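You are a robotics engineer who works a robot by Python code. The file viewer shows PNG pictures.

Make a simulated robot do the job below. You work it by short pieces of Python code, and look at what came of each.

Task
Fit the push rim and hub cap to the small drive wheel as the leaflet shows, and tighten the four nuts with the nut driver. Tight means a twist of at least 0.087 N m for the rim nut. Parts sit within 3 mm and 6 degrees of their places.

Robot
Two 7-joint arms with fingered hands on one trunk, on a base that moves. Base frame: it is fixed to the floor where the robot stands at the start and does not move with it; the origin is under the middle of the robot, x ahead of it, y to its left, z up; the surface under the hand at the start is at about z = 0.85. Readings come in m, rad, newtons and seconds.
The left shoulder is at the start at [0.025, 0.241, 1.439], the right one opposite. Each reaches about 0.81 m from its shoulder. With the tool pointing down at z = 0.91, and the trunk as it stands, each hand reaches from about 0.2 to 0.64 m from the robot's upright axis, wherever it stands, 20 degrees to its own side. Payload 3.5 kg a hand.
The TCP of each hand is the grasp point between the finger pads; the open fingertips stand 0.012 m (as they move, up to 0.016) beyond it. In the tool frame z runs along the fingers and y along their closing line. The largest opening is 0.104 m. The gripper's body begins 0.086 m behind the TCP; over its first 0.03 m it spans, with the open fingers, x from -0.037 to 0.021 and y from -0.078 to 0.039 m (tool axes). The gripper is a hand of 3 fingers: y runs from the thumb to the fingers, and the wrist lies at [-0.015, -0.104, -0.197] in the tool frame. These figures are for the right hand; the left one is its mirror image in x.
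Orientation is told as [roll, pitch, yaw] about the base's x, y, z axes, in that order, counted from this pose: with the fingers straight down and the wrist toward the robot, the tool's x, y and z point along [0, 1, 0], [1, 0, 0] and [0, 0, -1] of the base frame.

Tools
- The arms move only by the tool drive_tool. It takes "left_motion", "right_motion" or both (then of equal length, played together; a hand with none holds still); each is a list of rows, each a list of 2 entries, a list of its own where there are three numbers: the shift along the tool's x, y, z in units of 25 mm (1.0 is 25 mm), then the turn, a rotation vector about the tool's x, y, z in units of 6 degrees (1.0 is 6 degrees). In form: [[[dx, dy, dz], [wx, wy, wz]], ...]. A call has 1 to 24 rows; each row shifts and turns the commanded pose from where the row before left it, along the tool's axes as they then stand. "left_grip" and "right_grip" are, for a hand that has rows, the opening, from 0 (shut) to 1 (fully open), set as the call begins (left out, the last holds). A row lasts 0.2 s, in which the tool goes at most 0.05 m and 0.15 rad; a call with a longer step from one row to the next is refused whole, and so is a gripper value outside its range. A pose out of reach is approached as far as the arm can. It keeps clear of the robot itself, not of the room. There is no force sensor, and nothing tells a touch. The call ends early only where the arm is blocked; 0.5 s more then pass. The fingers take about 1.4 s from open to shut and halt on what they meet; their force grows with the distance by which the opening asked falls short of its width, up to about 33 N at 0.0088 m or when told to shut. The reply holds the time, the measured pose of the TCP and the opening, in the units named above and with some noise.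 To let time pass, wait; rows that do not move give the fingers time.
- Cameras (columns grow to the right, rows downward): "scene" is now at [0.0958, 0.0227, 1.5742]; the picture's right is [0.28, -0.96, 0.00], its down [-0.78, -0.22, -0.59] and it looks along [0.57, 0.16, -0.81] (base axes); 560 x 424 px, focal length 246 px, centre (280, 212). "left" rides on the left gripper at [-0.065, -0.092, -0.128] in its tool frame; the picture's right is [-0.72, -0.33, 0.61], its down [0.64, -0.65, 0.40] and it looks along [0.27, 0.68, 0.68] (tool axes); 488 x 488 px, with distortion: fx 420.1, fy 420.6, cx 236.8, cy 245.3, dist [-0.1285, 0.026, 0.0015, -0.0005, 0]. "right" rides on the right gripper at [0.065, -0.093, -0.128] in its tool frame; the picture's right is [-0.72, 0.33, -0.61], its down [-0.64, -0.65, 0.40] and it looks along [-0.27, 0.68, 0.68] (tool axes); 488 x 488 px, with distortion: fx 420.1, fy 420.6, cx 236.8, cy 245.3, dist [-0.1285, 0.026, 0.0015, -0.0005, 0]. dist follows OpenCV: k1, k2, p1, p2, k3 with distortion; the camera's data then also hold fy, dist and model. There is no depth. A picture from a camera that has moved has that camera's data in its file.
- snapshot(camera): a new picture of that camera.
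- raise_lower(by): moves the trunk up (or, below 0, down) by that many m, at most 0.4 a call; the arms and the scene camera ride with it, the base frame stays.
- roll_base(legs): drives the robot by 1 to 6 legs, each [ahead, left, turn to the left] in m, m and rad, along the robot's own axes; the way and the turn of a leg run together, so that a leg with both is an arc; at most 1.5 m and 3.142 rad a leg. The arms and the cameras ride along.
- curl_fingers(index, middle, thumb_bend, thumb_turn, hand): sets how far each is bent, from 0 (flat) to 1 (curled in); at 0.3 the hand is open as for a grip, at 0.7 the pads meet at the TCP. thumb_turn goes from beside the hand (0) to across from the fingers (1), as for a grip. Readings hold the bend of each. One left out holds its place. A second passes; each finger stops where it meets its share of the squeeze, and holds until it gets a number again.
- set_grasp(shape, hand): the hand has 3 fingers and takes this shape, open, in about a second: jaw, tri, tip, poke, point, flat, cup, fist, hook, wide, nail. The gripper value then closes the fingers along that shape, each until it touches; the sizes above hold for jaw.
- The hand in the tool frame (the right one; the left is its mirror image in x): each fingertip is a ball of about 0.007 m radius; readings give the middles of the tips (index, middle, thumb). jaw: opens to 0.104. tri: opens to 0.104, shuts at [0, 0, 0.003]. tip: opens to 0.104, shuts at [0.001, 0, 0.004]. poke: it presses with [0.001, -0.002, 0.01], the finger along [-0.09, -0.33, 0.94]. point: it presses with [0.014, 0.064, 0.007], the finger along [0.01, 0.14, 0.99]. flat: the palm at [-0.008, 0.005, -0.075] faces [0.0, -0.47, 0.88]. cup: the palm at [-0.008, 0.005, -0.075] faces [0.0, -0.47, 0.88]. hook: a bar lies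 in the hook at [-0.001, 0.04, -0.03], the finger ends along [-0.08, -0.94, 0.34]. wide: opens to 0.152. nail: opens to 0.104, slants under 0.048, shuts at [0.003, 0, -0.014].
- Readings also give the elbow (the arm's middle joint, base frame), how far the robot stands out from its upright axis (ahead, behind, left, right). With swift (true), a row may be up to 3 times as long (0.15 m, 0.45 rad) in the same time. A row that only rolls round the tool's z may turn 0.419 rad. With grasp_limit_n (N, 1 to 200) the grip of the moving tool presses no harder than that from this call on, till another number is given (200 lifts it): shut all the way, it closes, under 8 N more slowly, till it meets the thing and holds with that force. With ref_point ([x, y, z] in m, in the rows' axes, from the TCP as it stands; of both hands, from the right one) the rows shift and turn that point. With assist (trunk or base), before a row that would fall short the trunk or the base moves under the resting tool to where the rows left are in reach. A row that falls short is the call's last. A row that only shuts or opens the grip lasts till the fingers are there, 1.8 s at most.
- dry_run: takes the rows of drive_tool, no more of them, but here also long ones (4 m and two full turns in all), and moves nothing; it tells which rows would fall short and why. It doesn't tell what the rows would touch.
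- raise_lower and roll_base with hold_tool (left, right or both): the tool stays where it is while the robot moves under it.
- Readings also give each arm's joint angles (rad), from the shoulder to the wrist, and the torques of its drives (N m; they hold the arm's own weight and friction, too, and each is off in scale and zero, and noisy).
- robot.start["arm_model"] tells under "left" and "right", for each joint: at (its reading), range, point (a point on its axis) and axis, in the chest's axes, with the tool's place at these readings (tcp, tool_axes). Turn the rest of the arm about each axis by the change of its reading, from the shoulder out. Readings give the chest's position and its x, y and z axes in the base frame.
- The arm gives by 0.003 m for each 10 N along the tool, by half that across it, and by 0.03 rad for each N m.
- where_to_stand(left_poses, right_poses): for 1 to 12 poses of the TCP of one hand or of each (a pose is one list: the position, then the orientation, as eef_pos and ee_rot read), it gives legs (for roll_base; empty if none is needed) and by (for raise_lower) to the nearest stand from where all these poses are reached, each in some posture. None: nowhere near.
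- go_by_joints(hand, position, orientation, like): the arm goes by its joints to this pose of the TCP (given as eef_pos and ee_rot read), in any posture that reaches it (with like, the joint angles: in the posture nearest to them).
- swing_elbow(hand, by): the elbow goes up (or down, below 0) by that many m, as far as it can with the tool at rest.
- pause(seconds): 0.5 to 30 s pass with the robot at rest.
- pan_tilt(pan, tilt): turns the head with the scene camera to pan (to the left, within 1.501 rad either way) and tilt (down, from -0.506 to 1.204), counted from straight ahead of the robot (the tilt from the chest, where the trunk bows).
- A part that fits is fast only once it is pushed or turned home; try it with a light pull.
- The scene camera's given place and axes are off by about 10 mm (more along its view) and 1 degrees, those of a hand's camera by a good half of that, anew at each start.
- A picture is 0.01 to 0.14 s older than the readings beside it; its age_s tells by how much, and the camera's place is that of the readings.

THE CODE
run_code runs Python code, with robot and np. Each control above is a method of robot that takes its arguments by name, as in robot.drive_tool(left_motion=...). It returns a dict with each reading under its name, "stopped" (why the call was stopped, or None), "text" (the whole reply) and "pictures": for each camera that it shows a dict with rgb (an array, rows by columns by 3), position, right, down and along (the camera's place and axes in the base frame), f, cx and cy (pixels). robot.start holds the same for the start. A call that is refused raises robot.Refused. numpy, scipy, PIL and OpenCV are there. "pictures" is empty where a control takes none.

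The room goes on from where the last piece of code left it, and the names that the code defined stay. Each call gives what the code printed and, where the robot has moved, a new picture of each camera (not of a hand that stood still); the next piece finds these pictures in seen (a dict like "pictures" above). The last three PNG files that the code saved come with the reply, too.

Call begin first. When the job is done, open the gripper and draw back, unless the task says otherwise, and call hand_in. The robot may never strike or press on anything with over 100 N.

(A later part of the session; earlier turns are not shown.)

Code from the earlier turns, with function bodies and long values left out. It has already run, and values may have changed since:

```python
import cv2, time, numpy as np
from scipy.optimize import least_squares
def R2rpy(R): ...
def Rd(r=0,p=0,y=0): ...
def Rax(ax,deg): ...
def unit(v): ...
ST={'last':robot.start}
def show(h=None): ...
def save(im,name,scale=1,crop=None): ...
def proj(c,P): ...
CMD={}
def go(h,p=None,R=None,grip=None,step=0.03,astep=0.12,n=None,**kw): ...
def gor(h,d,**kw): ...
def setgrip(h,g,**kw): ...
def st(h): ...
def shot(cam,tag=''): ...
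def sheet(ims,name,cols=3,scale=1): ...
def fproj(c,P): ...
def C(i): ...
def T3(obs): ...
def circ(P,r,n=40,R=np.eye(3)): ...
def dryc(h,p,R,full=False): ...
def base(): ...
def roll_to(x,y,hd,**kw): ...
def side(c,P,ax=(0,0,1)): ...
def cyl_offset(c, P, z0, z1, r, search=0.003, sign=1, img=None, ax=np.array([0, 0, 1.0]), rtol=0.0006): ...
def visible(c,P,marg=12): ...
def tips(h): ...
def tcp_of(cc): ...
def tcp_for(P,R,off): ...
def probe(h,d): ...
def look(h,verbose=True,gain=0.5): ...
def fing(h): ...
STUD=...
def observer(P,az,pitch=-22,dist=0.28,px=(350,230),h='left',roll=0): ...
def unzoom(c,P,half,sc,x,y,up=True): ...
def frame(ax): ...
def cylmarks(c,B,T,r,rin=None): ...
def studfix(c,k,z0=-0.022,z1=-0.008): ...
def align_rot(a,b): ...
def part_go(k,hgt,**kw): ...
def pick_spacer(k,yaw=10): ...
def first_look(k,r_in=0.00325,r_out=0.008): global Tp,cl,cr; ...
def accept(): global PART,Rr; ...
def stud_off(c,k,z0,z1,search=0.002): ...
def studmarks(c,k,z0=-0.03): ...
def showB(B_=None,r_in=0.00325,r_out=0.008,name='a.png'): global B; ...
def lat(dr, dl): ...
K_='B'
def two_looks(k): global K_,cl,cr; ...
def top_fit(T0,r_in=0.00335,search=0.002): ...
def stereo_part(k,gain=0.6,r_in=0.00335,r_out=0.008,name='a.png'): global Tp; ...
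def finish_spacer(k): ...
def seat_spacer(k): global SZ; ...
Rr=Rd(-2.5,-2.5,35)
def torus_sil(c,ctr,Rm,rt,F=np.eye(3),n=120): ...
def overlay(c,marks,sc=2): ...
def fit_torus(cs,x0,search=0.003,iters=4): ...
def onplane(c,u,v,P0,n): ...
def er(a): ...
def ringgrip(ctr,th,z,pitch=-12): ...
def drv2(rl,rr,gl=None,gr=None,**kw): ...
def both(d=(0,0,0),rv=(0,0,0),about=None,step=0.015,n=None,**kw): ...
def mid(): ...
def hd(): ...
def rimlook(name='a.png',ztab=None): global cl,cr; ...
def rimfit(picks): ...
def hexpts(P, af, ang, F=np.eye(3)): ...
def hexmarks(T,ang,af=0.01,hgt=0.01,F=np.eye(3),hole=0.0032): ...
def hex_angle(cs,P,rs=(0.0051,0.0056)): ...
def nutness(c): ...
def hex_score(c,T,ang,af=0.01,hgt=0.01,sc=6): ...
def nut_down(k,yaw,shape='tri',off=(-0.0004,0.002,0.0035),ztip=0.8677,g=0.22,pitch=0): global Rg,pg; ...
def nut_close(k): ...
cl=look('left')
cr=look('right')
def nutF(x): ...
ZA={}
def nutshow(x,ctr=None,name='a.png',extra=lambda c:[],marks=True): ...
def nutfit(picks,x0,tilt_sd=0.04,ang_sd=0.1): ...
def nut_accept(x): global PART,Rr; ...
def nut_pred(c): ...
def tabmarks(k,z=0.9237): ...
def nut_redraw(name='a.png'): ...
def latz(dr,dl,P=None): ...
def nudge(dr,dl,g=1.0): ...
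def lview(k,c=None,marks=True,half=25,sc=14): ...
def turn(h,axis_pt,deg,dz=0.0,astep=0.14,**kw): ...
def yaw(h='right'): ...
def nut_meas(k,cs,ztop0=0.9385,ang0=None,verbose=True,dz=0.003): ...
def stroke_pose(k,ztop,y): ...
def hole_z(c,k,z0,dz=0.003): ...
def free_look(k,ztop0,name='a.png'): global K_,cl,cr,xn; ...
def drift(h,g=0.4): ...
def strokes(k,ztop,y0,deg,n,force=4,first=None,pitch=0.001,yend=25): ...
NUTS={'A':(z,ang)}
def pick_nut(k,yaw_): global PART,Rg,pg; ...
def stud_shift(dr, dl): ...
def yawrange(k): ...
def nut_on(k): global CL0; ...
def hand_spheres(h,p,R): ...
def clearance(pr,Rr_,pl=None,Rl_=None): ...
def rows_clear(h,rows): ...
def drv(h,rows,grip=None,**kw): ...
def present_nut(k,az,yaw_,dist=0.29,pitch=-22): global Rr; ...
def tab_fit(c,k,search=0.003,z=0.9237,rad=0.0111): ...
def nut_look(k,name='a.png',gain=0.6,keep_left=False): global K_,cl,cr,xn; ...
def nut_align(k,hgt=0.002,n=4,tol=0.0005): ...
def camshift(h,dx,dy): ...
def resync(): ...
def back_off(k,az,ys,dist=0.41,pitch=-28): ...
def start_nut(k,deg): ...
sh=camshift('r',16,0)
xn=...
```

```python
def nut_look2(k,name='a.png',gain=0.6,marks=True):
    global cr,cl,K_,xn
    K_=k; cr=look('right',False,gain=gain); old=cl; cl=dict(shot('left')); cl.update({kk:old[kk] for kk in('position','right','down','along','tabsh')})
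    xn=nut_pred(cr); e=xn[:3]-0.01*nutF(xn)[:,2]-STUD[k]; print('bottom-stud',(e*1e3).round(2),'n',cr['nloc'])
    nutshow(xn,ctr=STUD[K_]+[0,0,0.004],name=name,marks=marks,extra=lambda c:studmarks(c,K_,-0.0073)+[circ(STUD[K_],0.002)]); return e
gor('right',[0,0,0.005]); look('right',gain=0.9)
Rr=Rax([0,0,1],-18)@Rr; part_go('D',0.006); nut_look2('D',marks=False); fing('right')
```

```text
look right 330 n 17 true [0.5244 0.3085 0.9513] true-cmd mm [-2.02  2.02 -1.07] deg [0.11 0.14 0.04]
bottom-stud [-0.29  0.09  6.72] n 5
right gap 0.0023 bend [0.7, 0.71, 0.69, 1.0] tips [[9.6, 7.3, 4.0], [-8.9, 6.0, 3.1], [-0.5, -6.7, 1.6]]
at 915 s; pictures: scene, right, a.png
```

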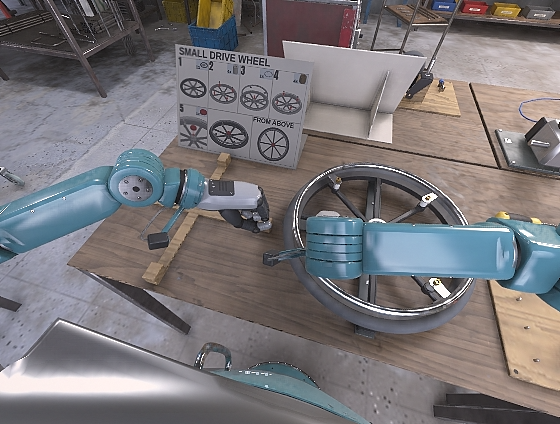

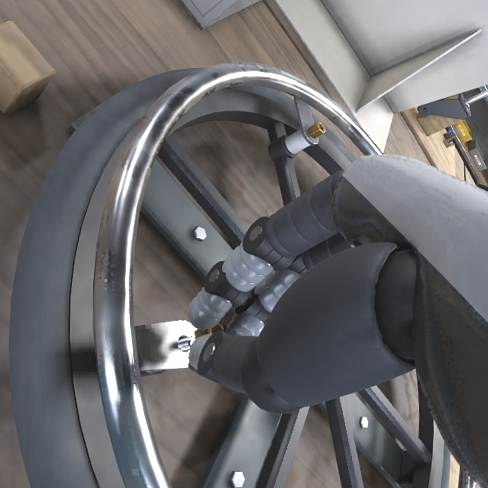

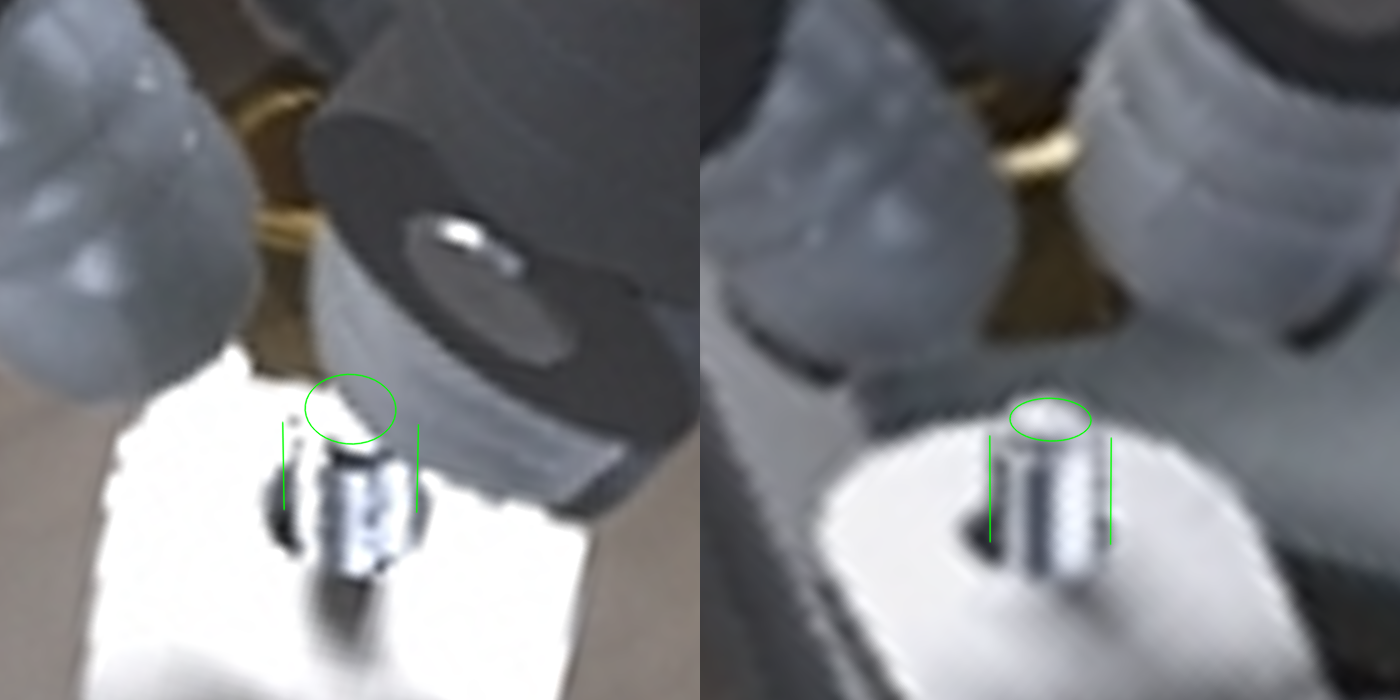

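```python
def nutfit2(picks,edges,x0,tilt_sd=0.12,ang_sd=0.08):
    x0=np.r_[np.array(x0,float)[:6],0]
    def pt(x,h,a,top):
        c=cr if h=='r' else cl; P=x[:3]+nutF(x)@(er(a+np.degrees(x[5]-x0[5]))*0.00577+[0,0,0 if top else -0.01])
        return ZA[h]@np.r_[proj(c,P+[0,0,x[6] if h=='l' else 0])[0],1]
    def f(x):
        out=[]
        for h,a,top,px,py in picks: out+=list((pt(x,h,a,top)-[px,py])/[5,5])
        for h,a,b,top,px,py in edges:
            A_,B_=pt(x,h,a,top),pt(x,h,b,top); d=unit(B_-A_); out.append((d[0]*(py-A_[1])-d[1]*(px-A_[0]))/4)
        return np.r_[out,(x[3:5]-x0[3:5])/tilt_sd,(x[5]-x0[5])/ang_sd,x[6]/0.0007]
    s=least_squares(f,x0,x_scale=[.001]*3+[.05]*3+[.001]); x=s.x; sd=np.sqrt(np.diag(np.linalg.inv(s.jac.T@s.jac)))
    print('T',x[:3],'tilt',np.degrees(x[3:5]).round(1),'+-',np.degrees(sd[3:5]).round(1),'ang',np.degrees(x[5]).round(1),'dz',round(x[6]*1e3,2),'res',s.fun.round(1)); return x[:6]
sh=camshift('r',6,12); xn=nut_pred(cr)
xn=nutfit2([('r',102,0,252,372),('l',102,0,990,342),('l',162,0,1108,330)],[('r',102,162,0,315,385),('r',102,162,1,258,238),('r',102,162,1,310,246),('l',102,162,1,1005,181),('l',102,162,1,1072,168),('r',102,42,0,243,345)],xn)
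nutshow(xn,ctr=STUD['D']+[0,0,0.004],name='b.png',extra=lambda c:studmarks(c,'D',-0.0073))
nut_accept(xn); part_go('D',0.003); nut_look2('D',gain=0)
```

```text
T [0.5293 0.3094 0.9487] tilt [-7.8 -1.1] +- [2.7 2.8] ang 12.9 dz 0.04 res [-0.1  0.   0.   0.7  0.1  0.4  0.4 -0.1 -0.3  1.  -0.2 -0.1 -1.2 -0.1  0.4  0.1]
{'T': array([0.7, 4.3, 2.3]), 'B': array([ 0.6,  4.4, 12.3]), 'X': array([ 23.4, 999.7, -11. ])} [ 0.5  0.6 11.6]
bottom-stud [-0.68 -0.12  4.48] n 1
at 916 s; pictures: scene, right, b.png, a.png
```

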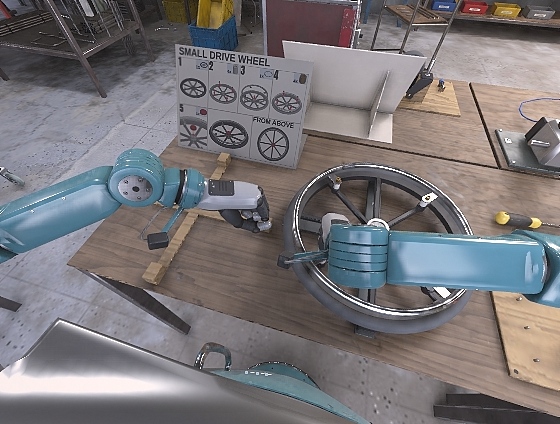

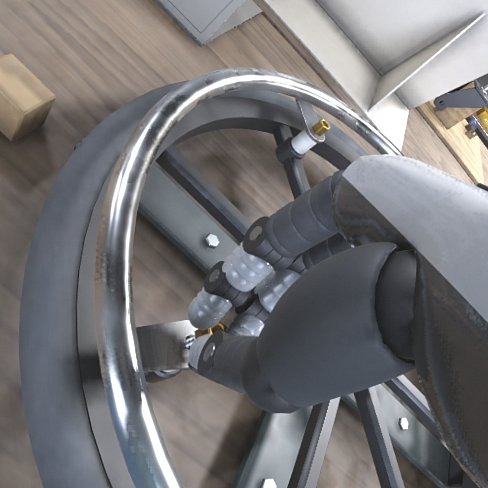

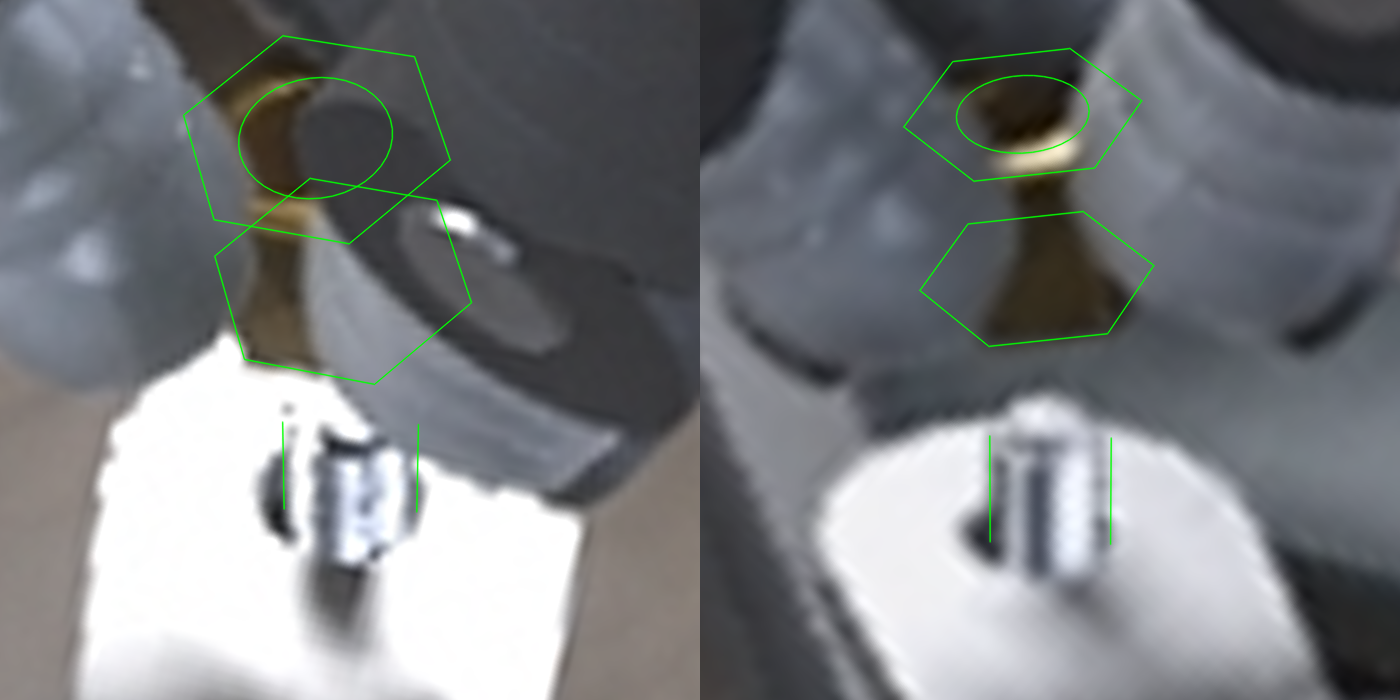

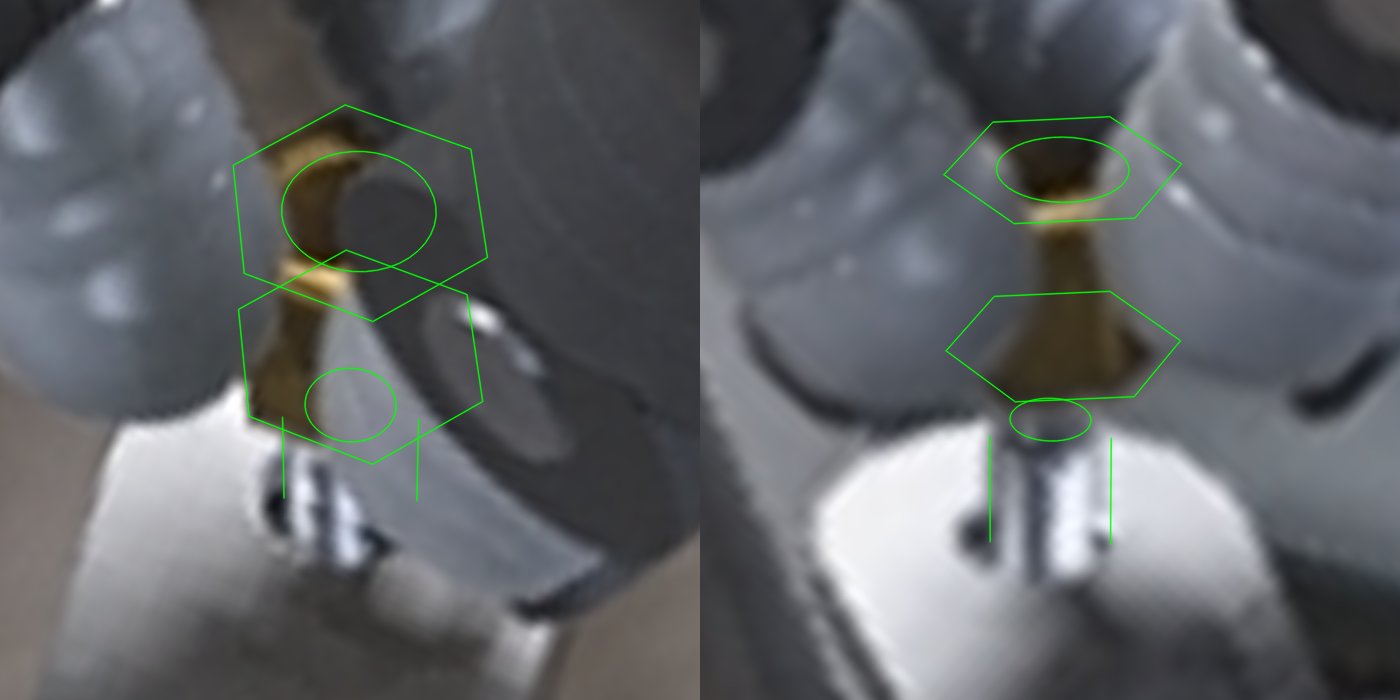

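```python
gor('right',[0.0003,0.0003,-0.0032],n=2); e=nut_look2('D',gain=0,name='b.png')
if np.linalg.norm(e[:2])<0.0013:
    gor('right',[-0.3*e[0],-0.3*e[1],-0.0036],n=4); nut_look2('D',gain=0); fing('right')
```

```text
bottom-stud [ 0.42 -0.77 -0.01] n 4
bottom-stud [ 0.2   0.08 -1.1 ] n 1
right gap 0.0021 bend [0.7, 0.71, 0.69, 1.0] tips [[8.8, 7.3, 4.7], [-7.6, 7.0, 1.9], [1.0, -7.8, 3.3]]
at 918 s; pictures: scene, right, b.png, a.png
```

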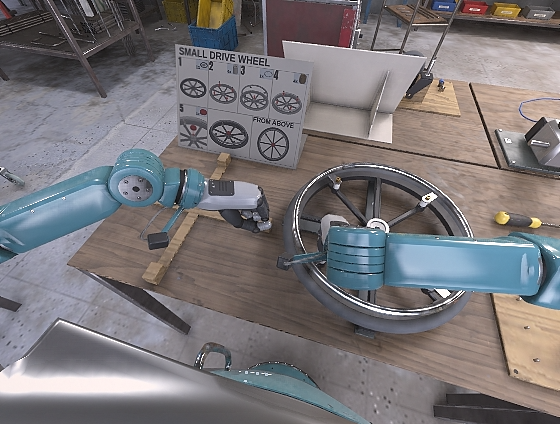

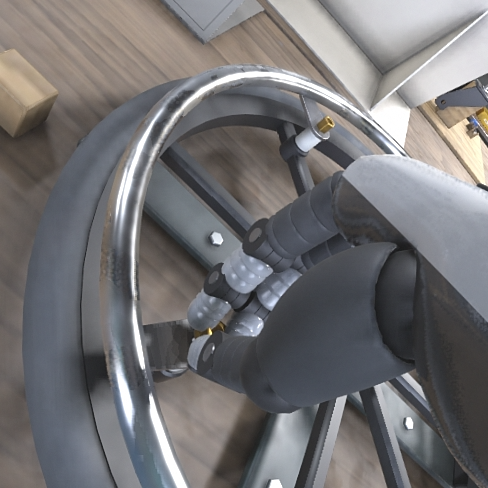

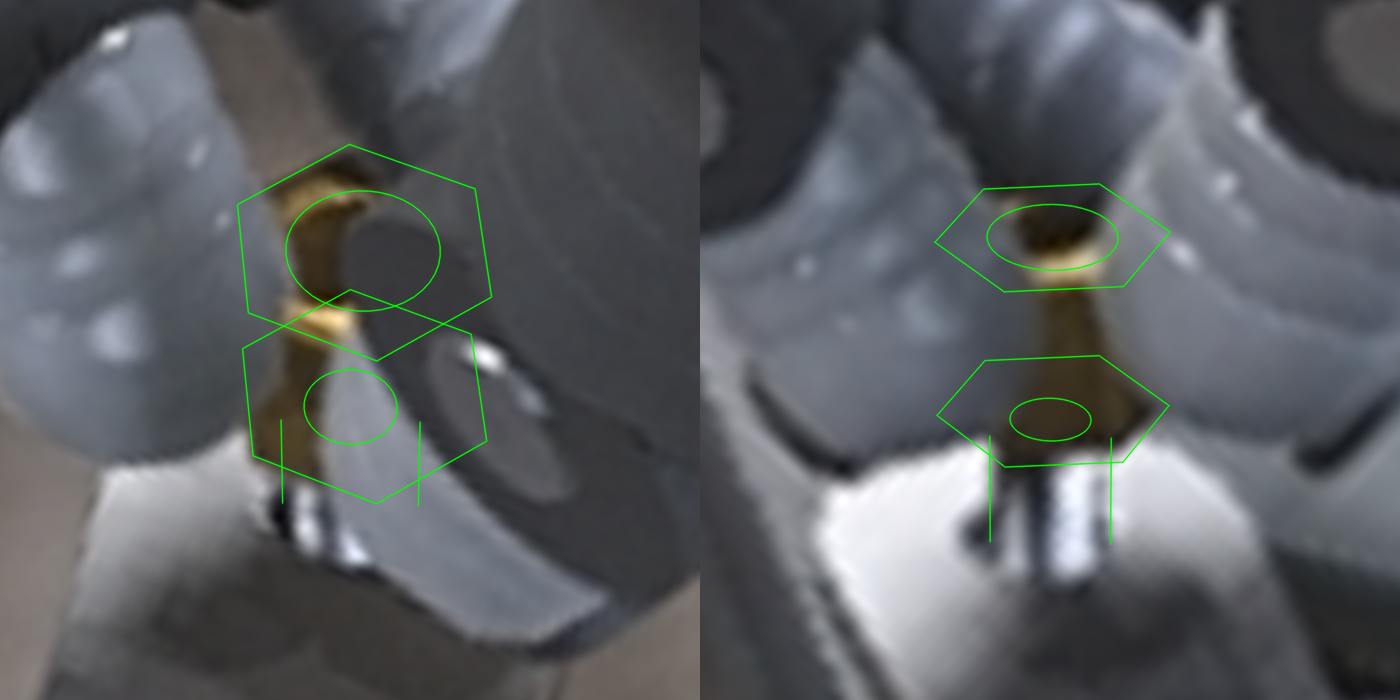

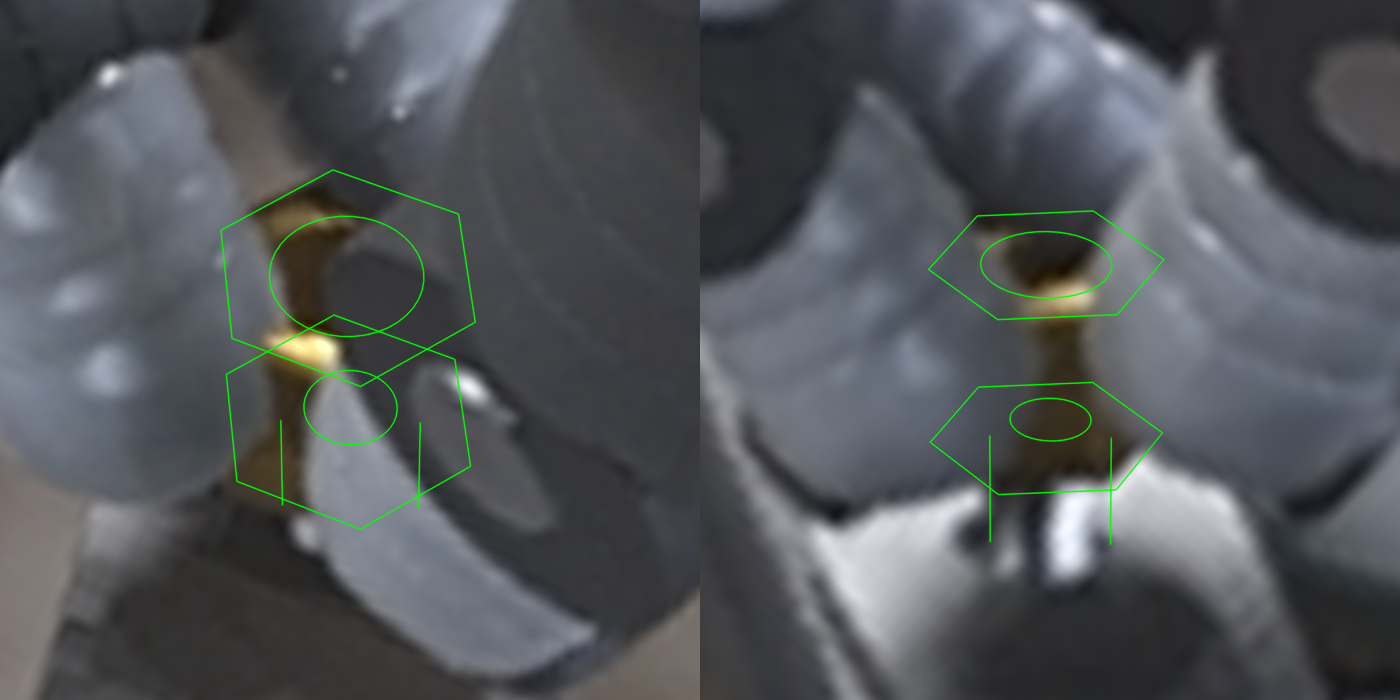

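```python
back_off('D',-50,(125,85,25,0,-20),dist=0.40,pitch=-22); ok=yawrange('D')
dturn=min(35,yaw()-min(ok)); print('turn',dturn)
z,ang=start_nut('D',max(dturn,5))
```

```text
[0.4426 0.5051 1.058 ] every row is in reach [0.151, 0.153, 0.12, 0.073, 0.047]
yaw range -75 135 15
turn 35
right gap 0.0014 bend [0.7, 0.69, 0.71, 1.0] tips [[8.8, 7.3, 4.7], [-9.3, 7.6, 4.1], [-1.5, -7.1, 1.5]]
nut D gap to tab mm: right 4.55 left 4.4 angle -29.6 [-27.5   8.9]
at 925 s; pictures: scene, right, left, a.png
```

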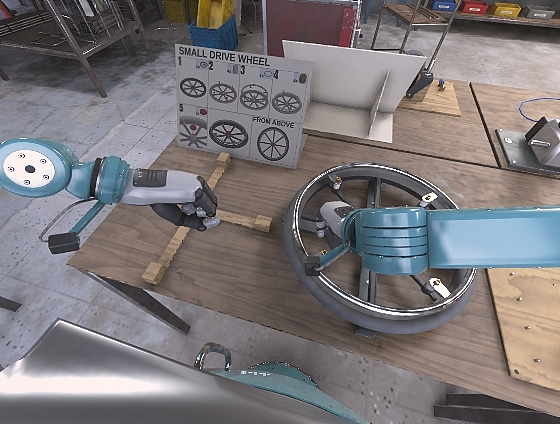

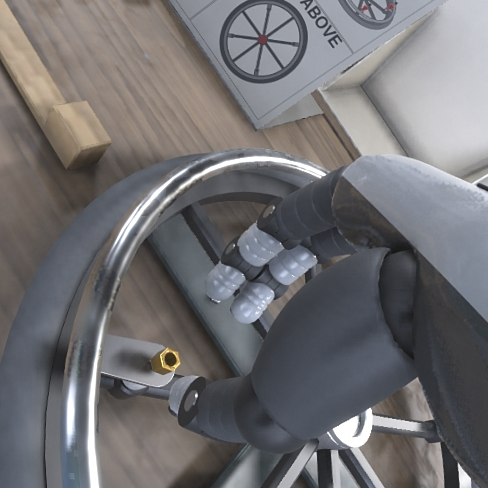

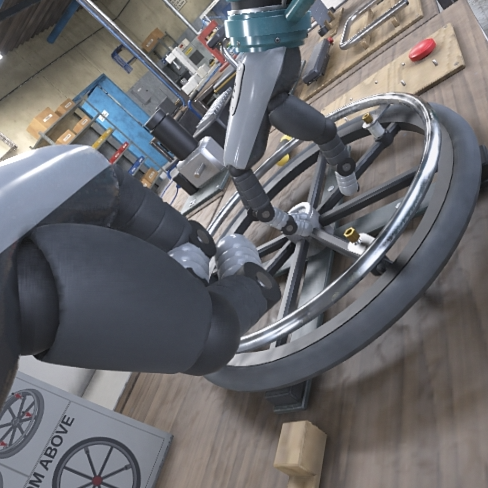

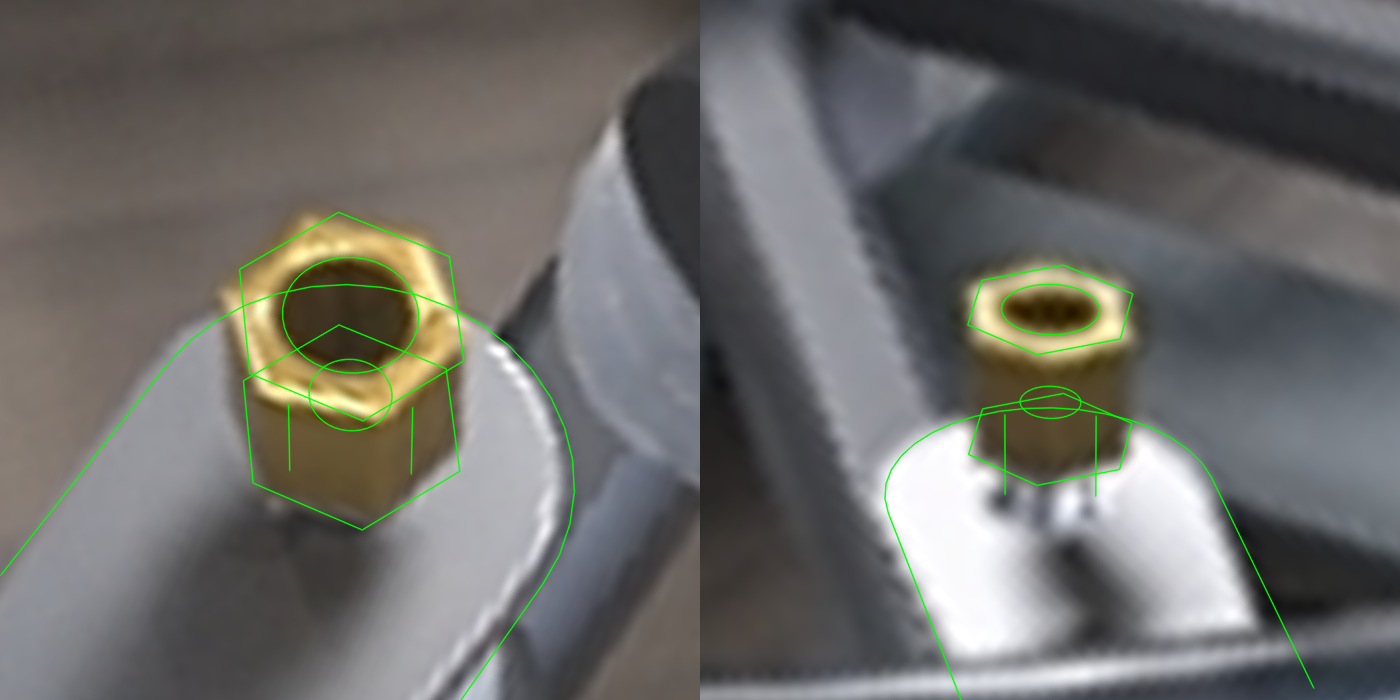

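```python
z=strokes('D',0.938,102,118,9); z,ang=free_look('D',0.9355)
```

```text
0 err [0.9 0.6 0.9] [-0.4 -0.1  1.1] tips y [  8.4   4.9 -10.4] tq7 0.27
1 err [-1.2  1.3  0.6] [ 0.   1.7 -0.2] tips y [  4.2   7.5 -11.5] tq7 0.06
2 err [-0.   0.6  2.1] [-1.5  1.6 -0.9] tips y [  5.    7.4 -11. ] tq7 0.02
3 err [-0.8  0.9  0.1] [-1.3  0.2  1.7] tips y [  4.    6.6 -13.3] tq7 0.02
4 err [-1.6 -0.   0.1] [-1.7  0.2 -0.2] tips y [ 6.7  5.2 -9.1] tq7 0.01
5 err [-1.6  1.  -0.2] [-0.7  0.1  1.2] tips y [  6.3   7.4 -10.3] tq7 0.15
6 err [ 0.1 -0.1  0.7] [-1.2 -0.  -0.5] tips y [ 7.1  7.3 -9.8] tq7 0.15
7 err [-0.8  0.6 -0.1] [-0.1 -0.2 -0.7] tips y [  5.6   8.1 -10.9] tq7 0.16
8 err [-0.6  1.9 -0.8] [-0.8 -2.9  0.1] tips y [  9.7   6.8 -11.2] tq7 0.2
nut D gap to tab mm: right 2.95 left 2.1 angle 19.8 [21.2 11.6]
at 1020 s; pictures: scene, right, a.png
```

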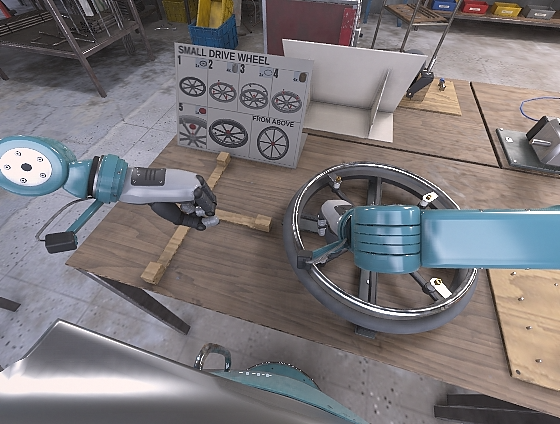

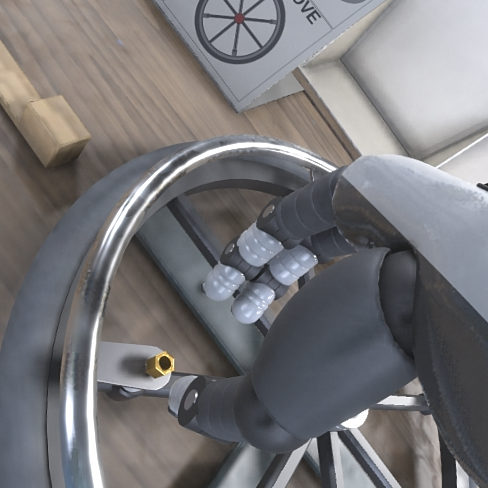

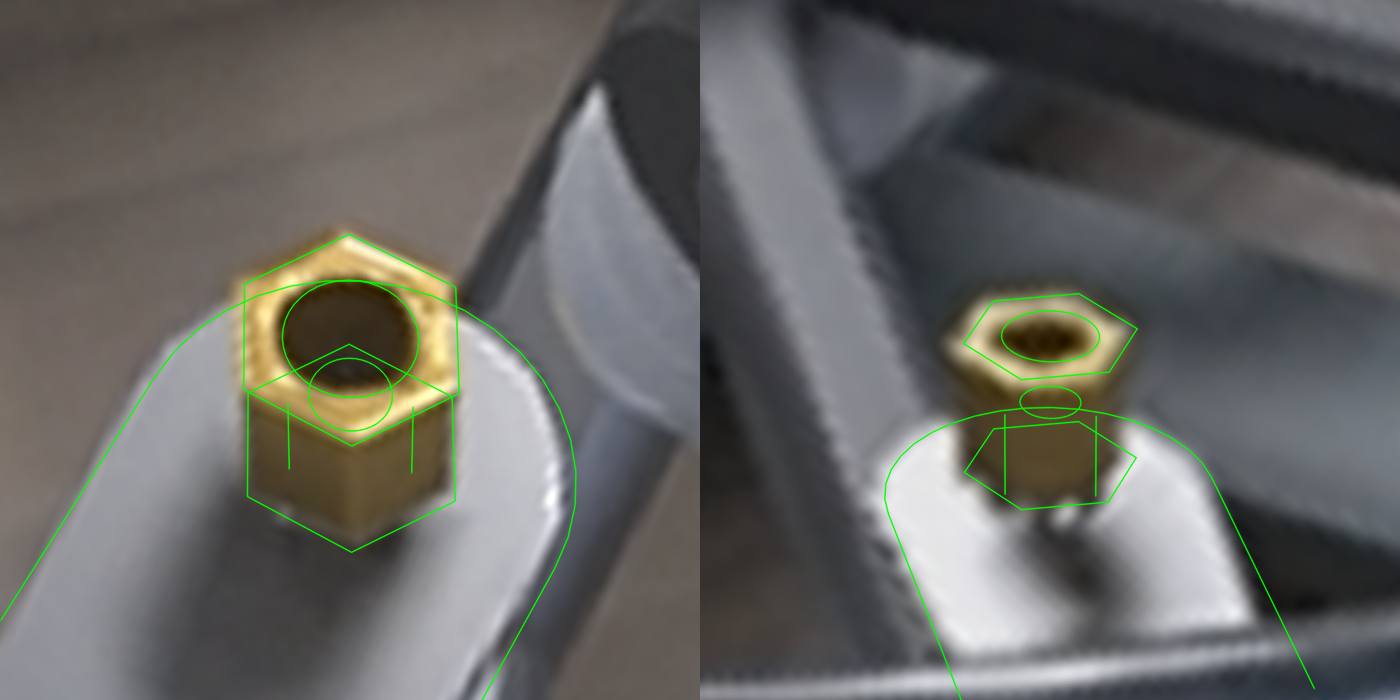

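```python
print(ST['last']['text'])
z=strokes('D',0.936,104,118,6,first=80); z,ang=free_look('D',0.9343); NUTS['D']=(z,ang); print(base(),ST['last']['chest position'])
```

```text
time_s: 1020.1
left_eef_pos: [0.4421, 0.502, 1.058]
left_ee_rot: [-0.003, -0.388, -0.96]
left_finger_gap: 0.0002
left_shape: fist
left_bend: [1.0, 1.0, 0.86, 0.85]
left_fingertips: [[-0.0055, -0.0045, -0.058], [0.0104, -0.007, -0.057], [-0.0197, 0.0179, -0.0181]]
left_joint angles: [0.106, 1.684, -0.405, 2.463, 1.957, -0.267, -0.686]
left_joint torques: [3.06, 6.99, 6.63, 0.85, 0.13, 0.51, 0.19]
left_elbow: [0.1536, 0.8189, 1.2918]
right_eef_pos: [0.5301, 0.3075, 0.9771]
right_ee_rot: [-0.003, -0.001, 0.439]
right_finger_gap: 0.036
right_shape: tri
right_bend: [0.56, 0.56, 0.56, 1.0]
right_fingertips: [[0.0088, 0.0246, 0.0038], [-0.0091, 0.025, 0.0048], [-0.0002, -0.0261, 0.0036]]
right_joint angles: [1.44, 0.398, -1.735, 2.169, 0.621, -1.449, 1.552]
right_joint torques: [9.47, -0.09, 5.5, 0.68, -0.45, 0.2, 0.04]
right_elbow: [0.5117, -0.0209, 1.2053]
right joints allow a turn about the tool's z of: [1.571, -1.047]
trunk travel left (down, up): [-0.367, 0.387]
robot x, y, heading: [0.1441, 0.2705, 0.116]
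stands out: [0.453, 0.24, 0.61, 0.391]
chest position: [0.1711, 0.274, 1.2742]
chest axes: [[0.9898, 0.1188, -0.0792], [-0.1192, 0.9929, 0.0002], [0.0786, 0.0093, 0.9969]]
head pan, tilt: [0.279, 0.941]
0 err [-0.5  1.4 -0.8] [-0.1 -2.  -0.1] tips y [  5.3   7.4 -10.5] tq7 0.01
1 err [ 0.5 -0.5 -1.3] [-1.3 -0.4  0.5] tips y [ 8.   7.3 -9.8] tq7 0.1
2 err [-0.8  0.4  0.6] [-1.6 -0.5  0.4] tips y [  6.    7.  -11.1] tq7 0.08
3 err [-0.6  0.8  0.1] [-0.9  0.1  1.6] tips y [  5.7   5.7 -11.8] tq7 0.09
4 err [0.8 0.3 1.3] [-2.   1.1  0. ] tips y [  1.2   9.4 -11.3] tq7 -0.03
5 err [-1.8 -0.6 -0.6] [-1.3  0.8 -0.3] tips y [  6.9   7.1 -11.7] tq7 0.2
nut D gap to tab mm: right 1.4 left 0.15 angle 24.2 [24.7 16.4]
[0.1442 0.2705 0.116 ] [0.17, 0.2735, 1.278]
at 1083 s; pictures: scene, a.png
```

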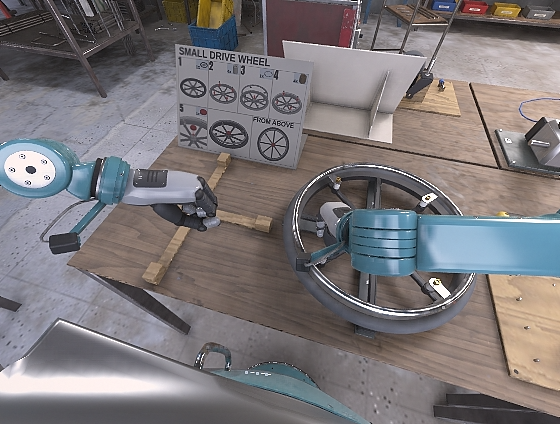

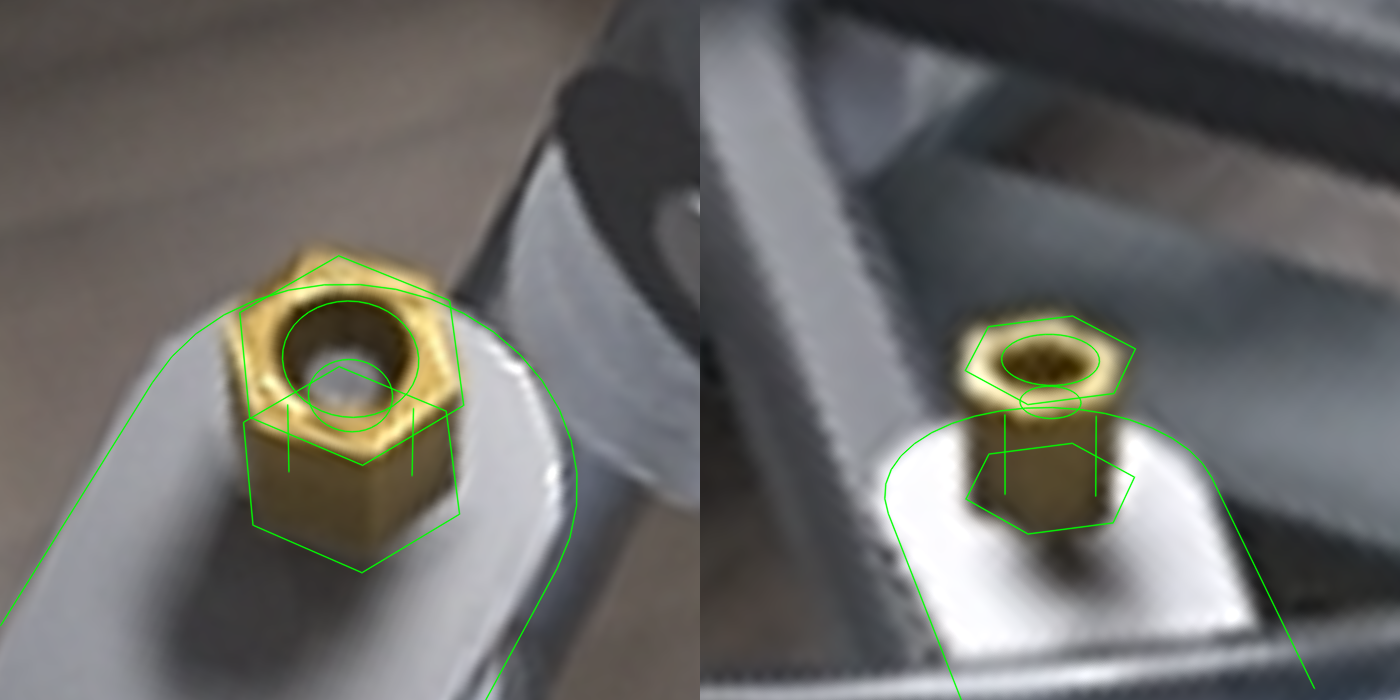

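```python
gor('right',[0,0,0.05])
Pb,e1=T3([(20,66,205),(26,187,1130-976),(22,1180-976,76),(21,551-488,50),(18,219,264)])
Ps,e2=T3([(20,320,349),(26,297,1417-976),(22,1430-976,160),(21,772-488,106),(18,342,352)])
Pc,e3=T3([(20,205,286),(26,234,1257-976),(22,1302-976,116),(21,680-488,81),(18,284,310)])
print(Pb,e1*1e3,Ps,e2*1e3,Pc,e3*1e3,np.linalg.norm(Pb-Ps),np.linalg.norm(Pc-Ps))
ax=unit(Pb-Ps); print(ax)
def strip(c,P0,ax,s0,s1,w=0.022,res=0.00017):
    n=side(c,P0+ax*(s0+s1)/2,ax); ss=np.arange(s0,s1,res); ww=np.arange(-w,w,res)
    Q=P0+ss[None,:,None]*ax+ww[:,None,None]*n; uv,_=fproj(c,Q.reshape(-1,3)); m=uv.reshape(len(ww),len(ss),2).astype(np.float32)
    im=cv2.remap(c['rgb'],m[...,0],m[...,1],cv2.INTER_CUBIC)
    for s_ in np.arange(np.ceil(s0*100)/100,s1,0.01): x=int((s_-s0)/res); cv2.line(im,(x,0),(x,12 if round(s_*100)%5 else 25),(255,0,0),1)
    for w_ in np.arange(-0.02,0.021,0.005): y=int((w_+w)/res); cv2.line(im,(0,y),(15,y),(255,0,0),1); cv2.line(im,(im.shape[1]-15,y),(im.shape[1],y),(255,0,0),1)
    return im
sheet([strip(C(i),Ps,ax,-0.01,0.235) for i in (20,26,22)],'a.png',1)
```

```text
[ 0.8571 -0.092   0.8667] [0.9657 2.3345 2.2034 1.2265 1.507 ] [ 0.9072 -0.3157  0.8639] [0.5207 2.2448 1.4004 0.495  1.1742] [ 0.8776 -0.1972  0.8681] [0.6448 0.8964 0.7266 0.746  1.5547] 0.2292078975423619 0.12219317549542769
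[-0.2183  0.9758  0.012 ]
at 1084 s; pictures: scene, right, a.png
```

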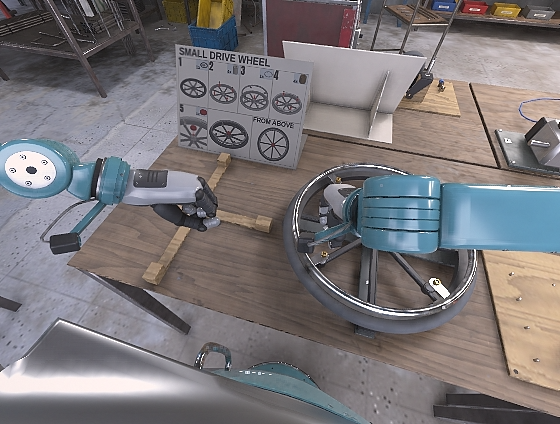

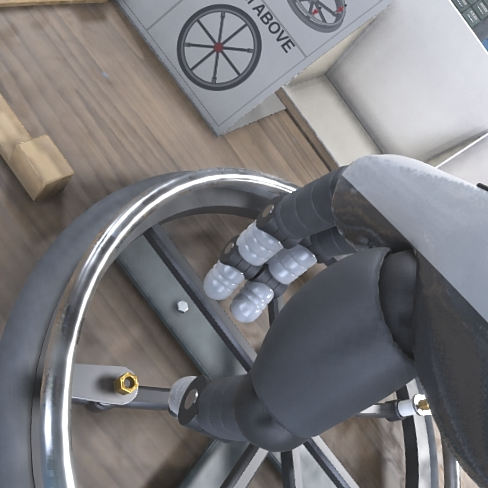

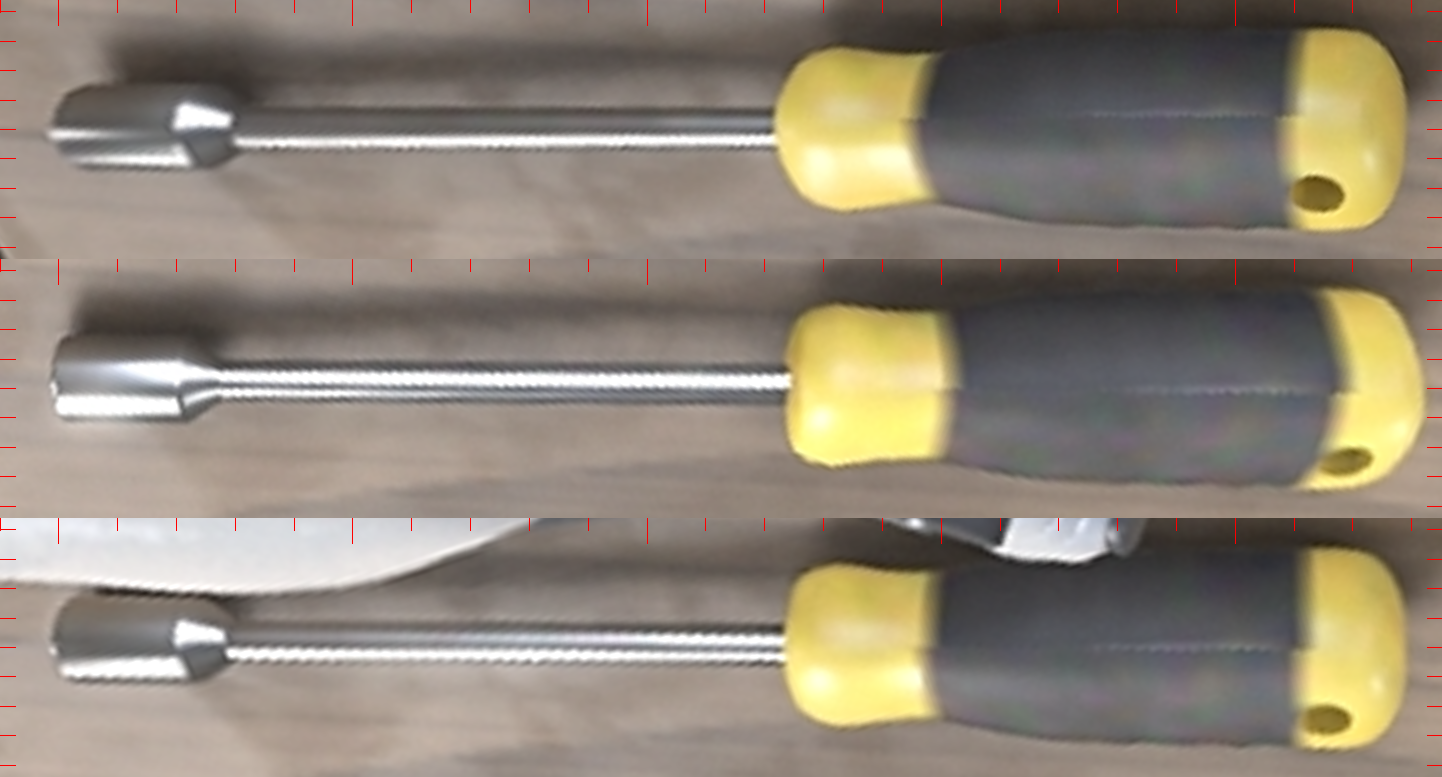

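```python
DAX=unit([ax[0],ax[1],0]); DS=np.array([Ps[0],Ps[1],0.867])
# check the axis with the outlines of shaft and handle
def axis_fit(cs,P0,ax,segs):
    A=[];b=[];S=[]
    for c in cs:
        for s0,s1,r,sign,img in segs:
            P=P0+ax*(s0+s1)/2
            if not visible(c,[P0+ax*s0,P0+ax*s1]): continue
            o,rr,sc,n=cyl_offset(c,P,-(s1-s0)/2,(s1-s0)/2,r,search=0.004,sign=sign,ax=ax,img=img(c) if img else None); A.append(n);b.append(o);S.append((s0+s1)/2)
    return np.array(A),np.array(b),np.array(S)
A_,b_,S_=axis_fit([C(i) for i in (18,20,21,22,26)],DS,DAX,[(0.18,0.205,0.0168,-1,None),(0.128,0.14,0.0135,1,nutness)])
lat_=np.cross([0,0,1],DAX)
for s_ in np.unique(S_):
    m=S_==s_; x_=np.linalg.lstsq(np.c_[A_[m]@lat_,A_[m][:,2]],b_[m],rcond=None)[0]; print(s_,x_*1e3,(b_[m]*1e3).round(1))
go('right',[0.58,0.15,1.05],Rd(0,0,25)); go('left',[0.5,0.55,1.08],Rd(0,-15,-50))
r=roll_to(0.182,0.02,7.3); show()
G=DS+0.192*DAX+[0,0,-0.002]; Rg=Rd(0,-3,np.degrees(np.arctan2(DAX[1],DAX[0]))-90); pg=tcp_for(G,Rg,[0,0,0.0036]); print(pg,np.degrees(R2rpy(Rg)),dryc('right',pg,Rg))
```

```text
0.134 [-2.2365 -4.276 ] [ 0.1 -1.1 -2.  -1.6 -1.7]
0.1925 [1.708  0.1169] [-1.7 -1.2 -0.8 -0.3 -2. ]
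base [0.1788 0.0193 0.119 ] chest [0.2083, 0.0219, 1.2795]
left p [0.5371 0.2951 1.0796] rpy [  0.  -15.1 -50.2] gap 0.0 q [0.29, 1.36, -0.241, 2.265, 1.681, -0.812, -0.36] t 1088.7
right p [ 0.6137 -0.1048  1.0462] rpy [ 0.1  0.2 24.8] gap 0.0349 q [1.515, 1.016, -1.55, 2.353, 0.887, -1.237, 1.122] t 1088.7
[ 0.8651 -0.1284  0.8686] [-0.     -3.     12.6127] every row is in reach
at 1089 s; pictures: scene, right, left
```

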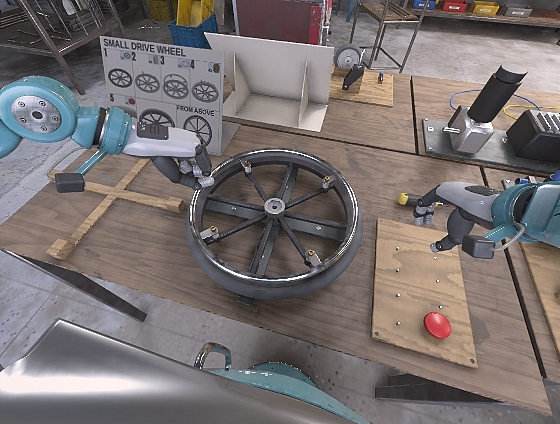

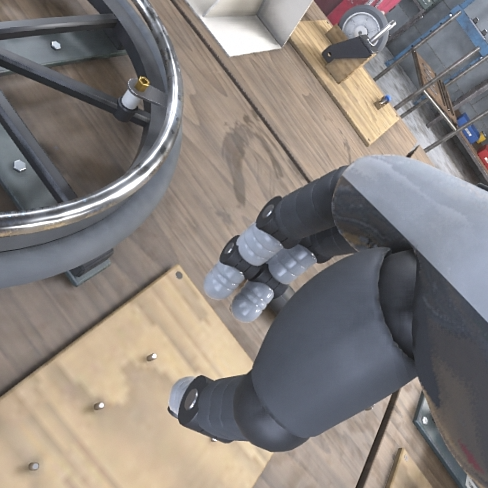

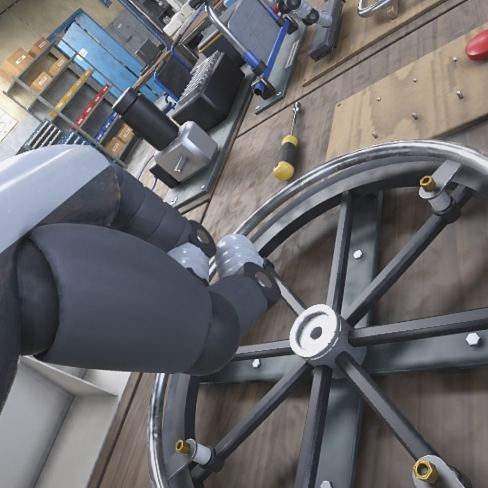

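```python
import inspect
show()
print(pg,Rg,DS,DAX)
```

```text
left p [0.5371 0.2951 1.0796] rpy [  0.  -15.1 -50.2] gap 0.0 q [0.29, 1.36, -0.241, 2.265, 1.681, -0.812, -0.36] t 1088.7
right p [ 0.6137 -0.1048  1.0462] rpy [ 0.1  0.2 24.8] gap 0.0349 q [1.515, 1.016, -1.55, 2.353, 0.887, -1.237, 1.122] t 1088.7
[ 0.8651 -0.1284  0.8686] [[-0.2184  0.9745  0.0511]
 [ 0.9759  0.2181  0.0114]
 [ 0.      0.0523 -0.9986]] [ 0.9072 -0.3157  0.867 ] [-0.2184  0.9759  0.    ]
at 1089 s; pictures: none, as the robot has not moved
```

```python
print(dryc('right',pg+[0,0,0.07],Rg))
go('right',pg+[0,0,0.10],Rg,grip=0.6,grasp_limit_n=25)
go('right',pg+[0,0,0.05],Rg)
c=look('right'); 
print(tips('right'))
im=strip(c,DS,DAX,0.10,0.25,w=0.03,res=0.0002)
save(im,'a.png')
```

```text
every row is in reach
look right 360 n 43 true [ 0.8642 -0.1293  0.9192] true-cmd mm [-0.87 -0.91  0.61] deg [0.09 0.09 0.06]
[[ 0.0092  0.0378  0.0044]
 [-0.0088  0.0387  0.004 ]
 [ 0.0004 -0.0398  0.003 ]]
at 1092 s; pictures: scene, right, a.png
```

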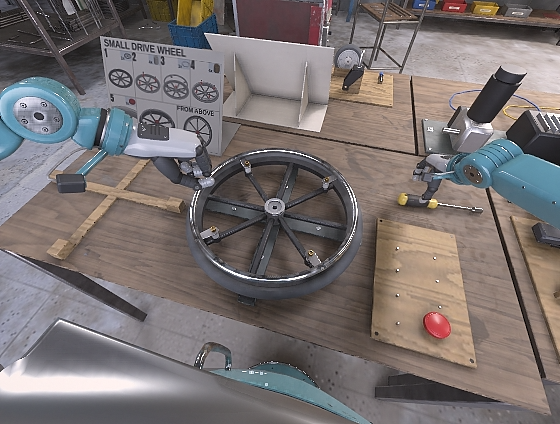

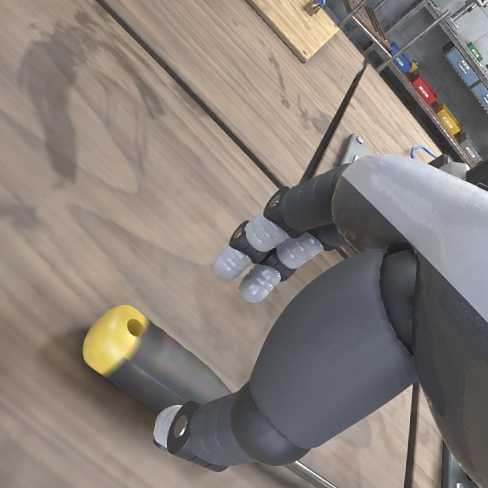

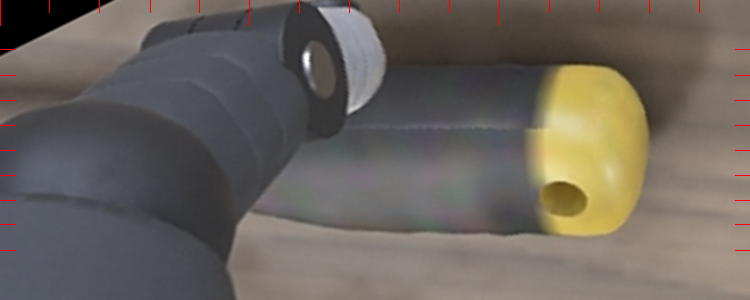

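```python
go('right',pg+[0.0006,0.0006,0.015],Rg,step=0.015)
go('right',pg+[0.0006,0.0006,0.0],Rg,step=0.008)
c0=look('right',gain=0); st('right')
setgrip('right',0.0,grasp_limit_n=25)
st('right'); print(tips('right'),fing('right'))
c=look('right',gain=0)
save(strip(c,DS,DAX,0.0,0.25,w=0.03,res=0.0003),'a.png')
```

```text
look right 361 n 39 true [ 0.866  -0.1262  0.8707] true-cmd mm [0.34 1.53 2.07] deg [0.06 0.09 0.01]
right cmd [ 0.8657 -0.1278  0.8686] [-0.  -3.  12.6] err mm [1.4 2.5 1.2] deg [0.03 0.14 0.05] gap 0.06 t 1093.4
right cmd [ 0.8657 -0.1278  0.8686] [-0.  -3.  12.6] err mm [-0.1  1.6  1.7] deg [0.03 0.14 0.05] gap 0.0274 t 1095.2
right gap 0.0274 bend [0.61, 0.61, 0.58, 1.0] tips [[8.1, 19.2, 3.0], [-8.8, 18.5, 3.7], [-0.2, -23.3, 2.5]]
[[ 0.0081  0.0192  0.003 ]
 [-0.0088  0.0185  0.0037]
 [-0.0002 -0.0233  0.0025]] None
look right 362 n 39 true [ 0.8657 -0.1263  0.8702] true-cmd mm [0.01 1.5  1.57] deg [0.03 0.12 0.01]
at 1095 s; pictures: scene, right, a.png
```

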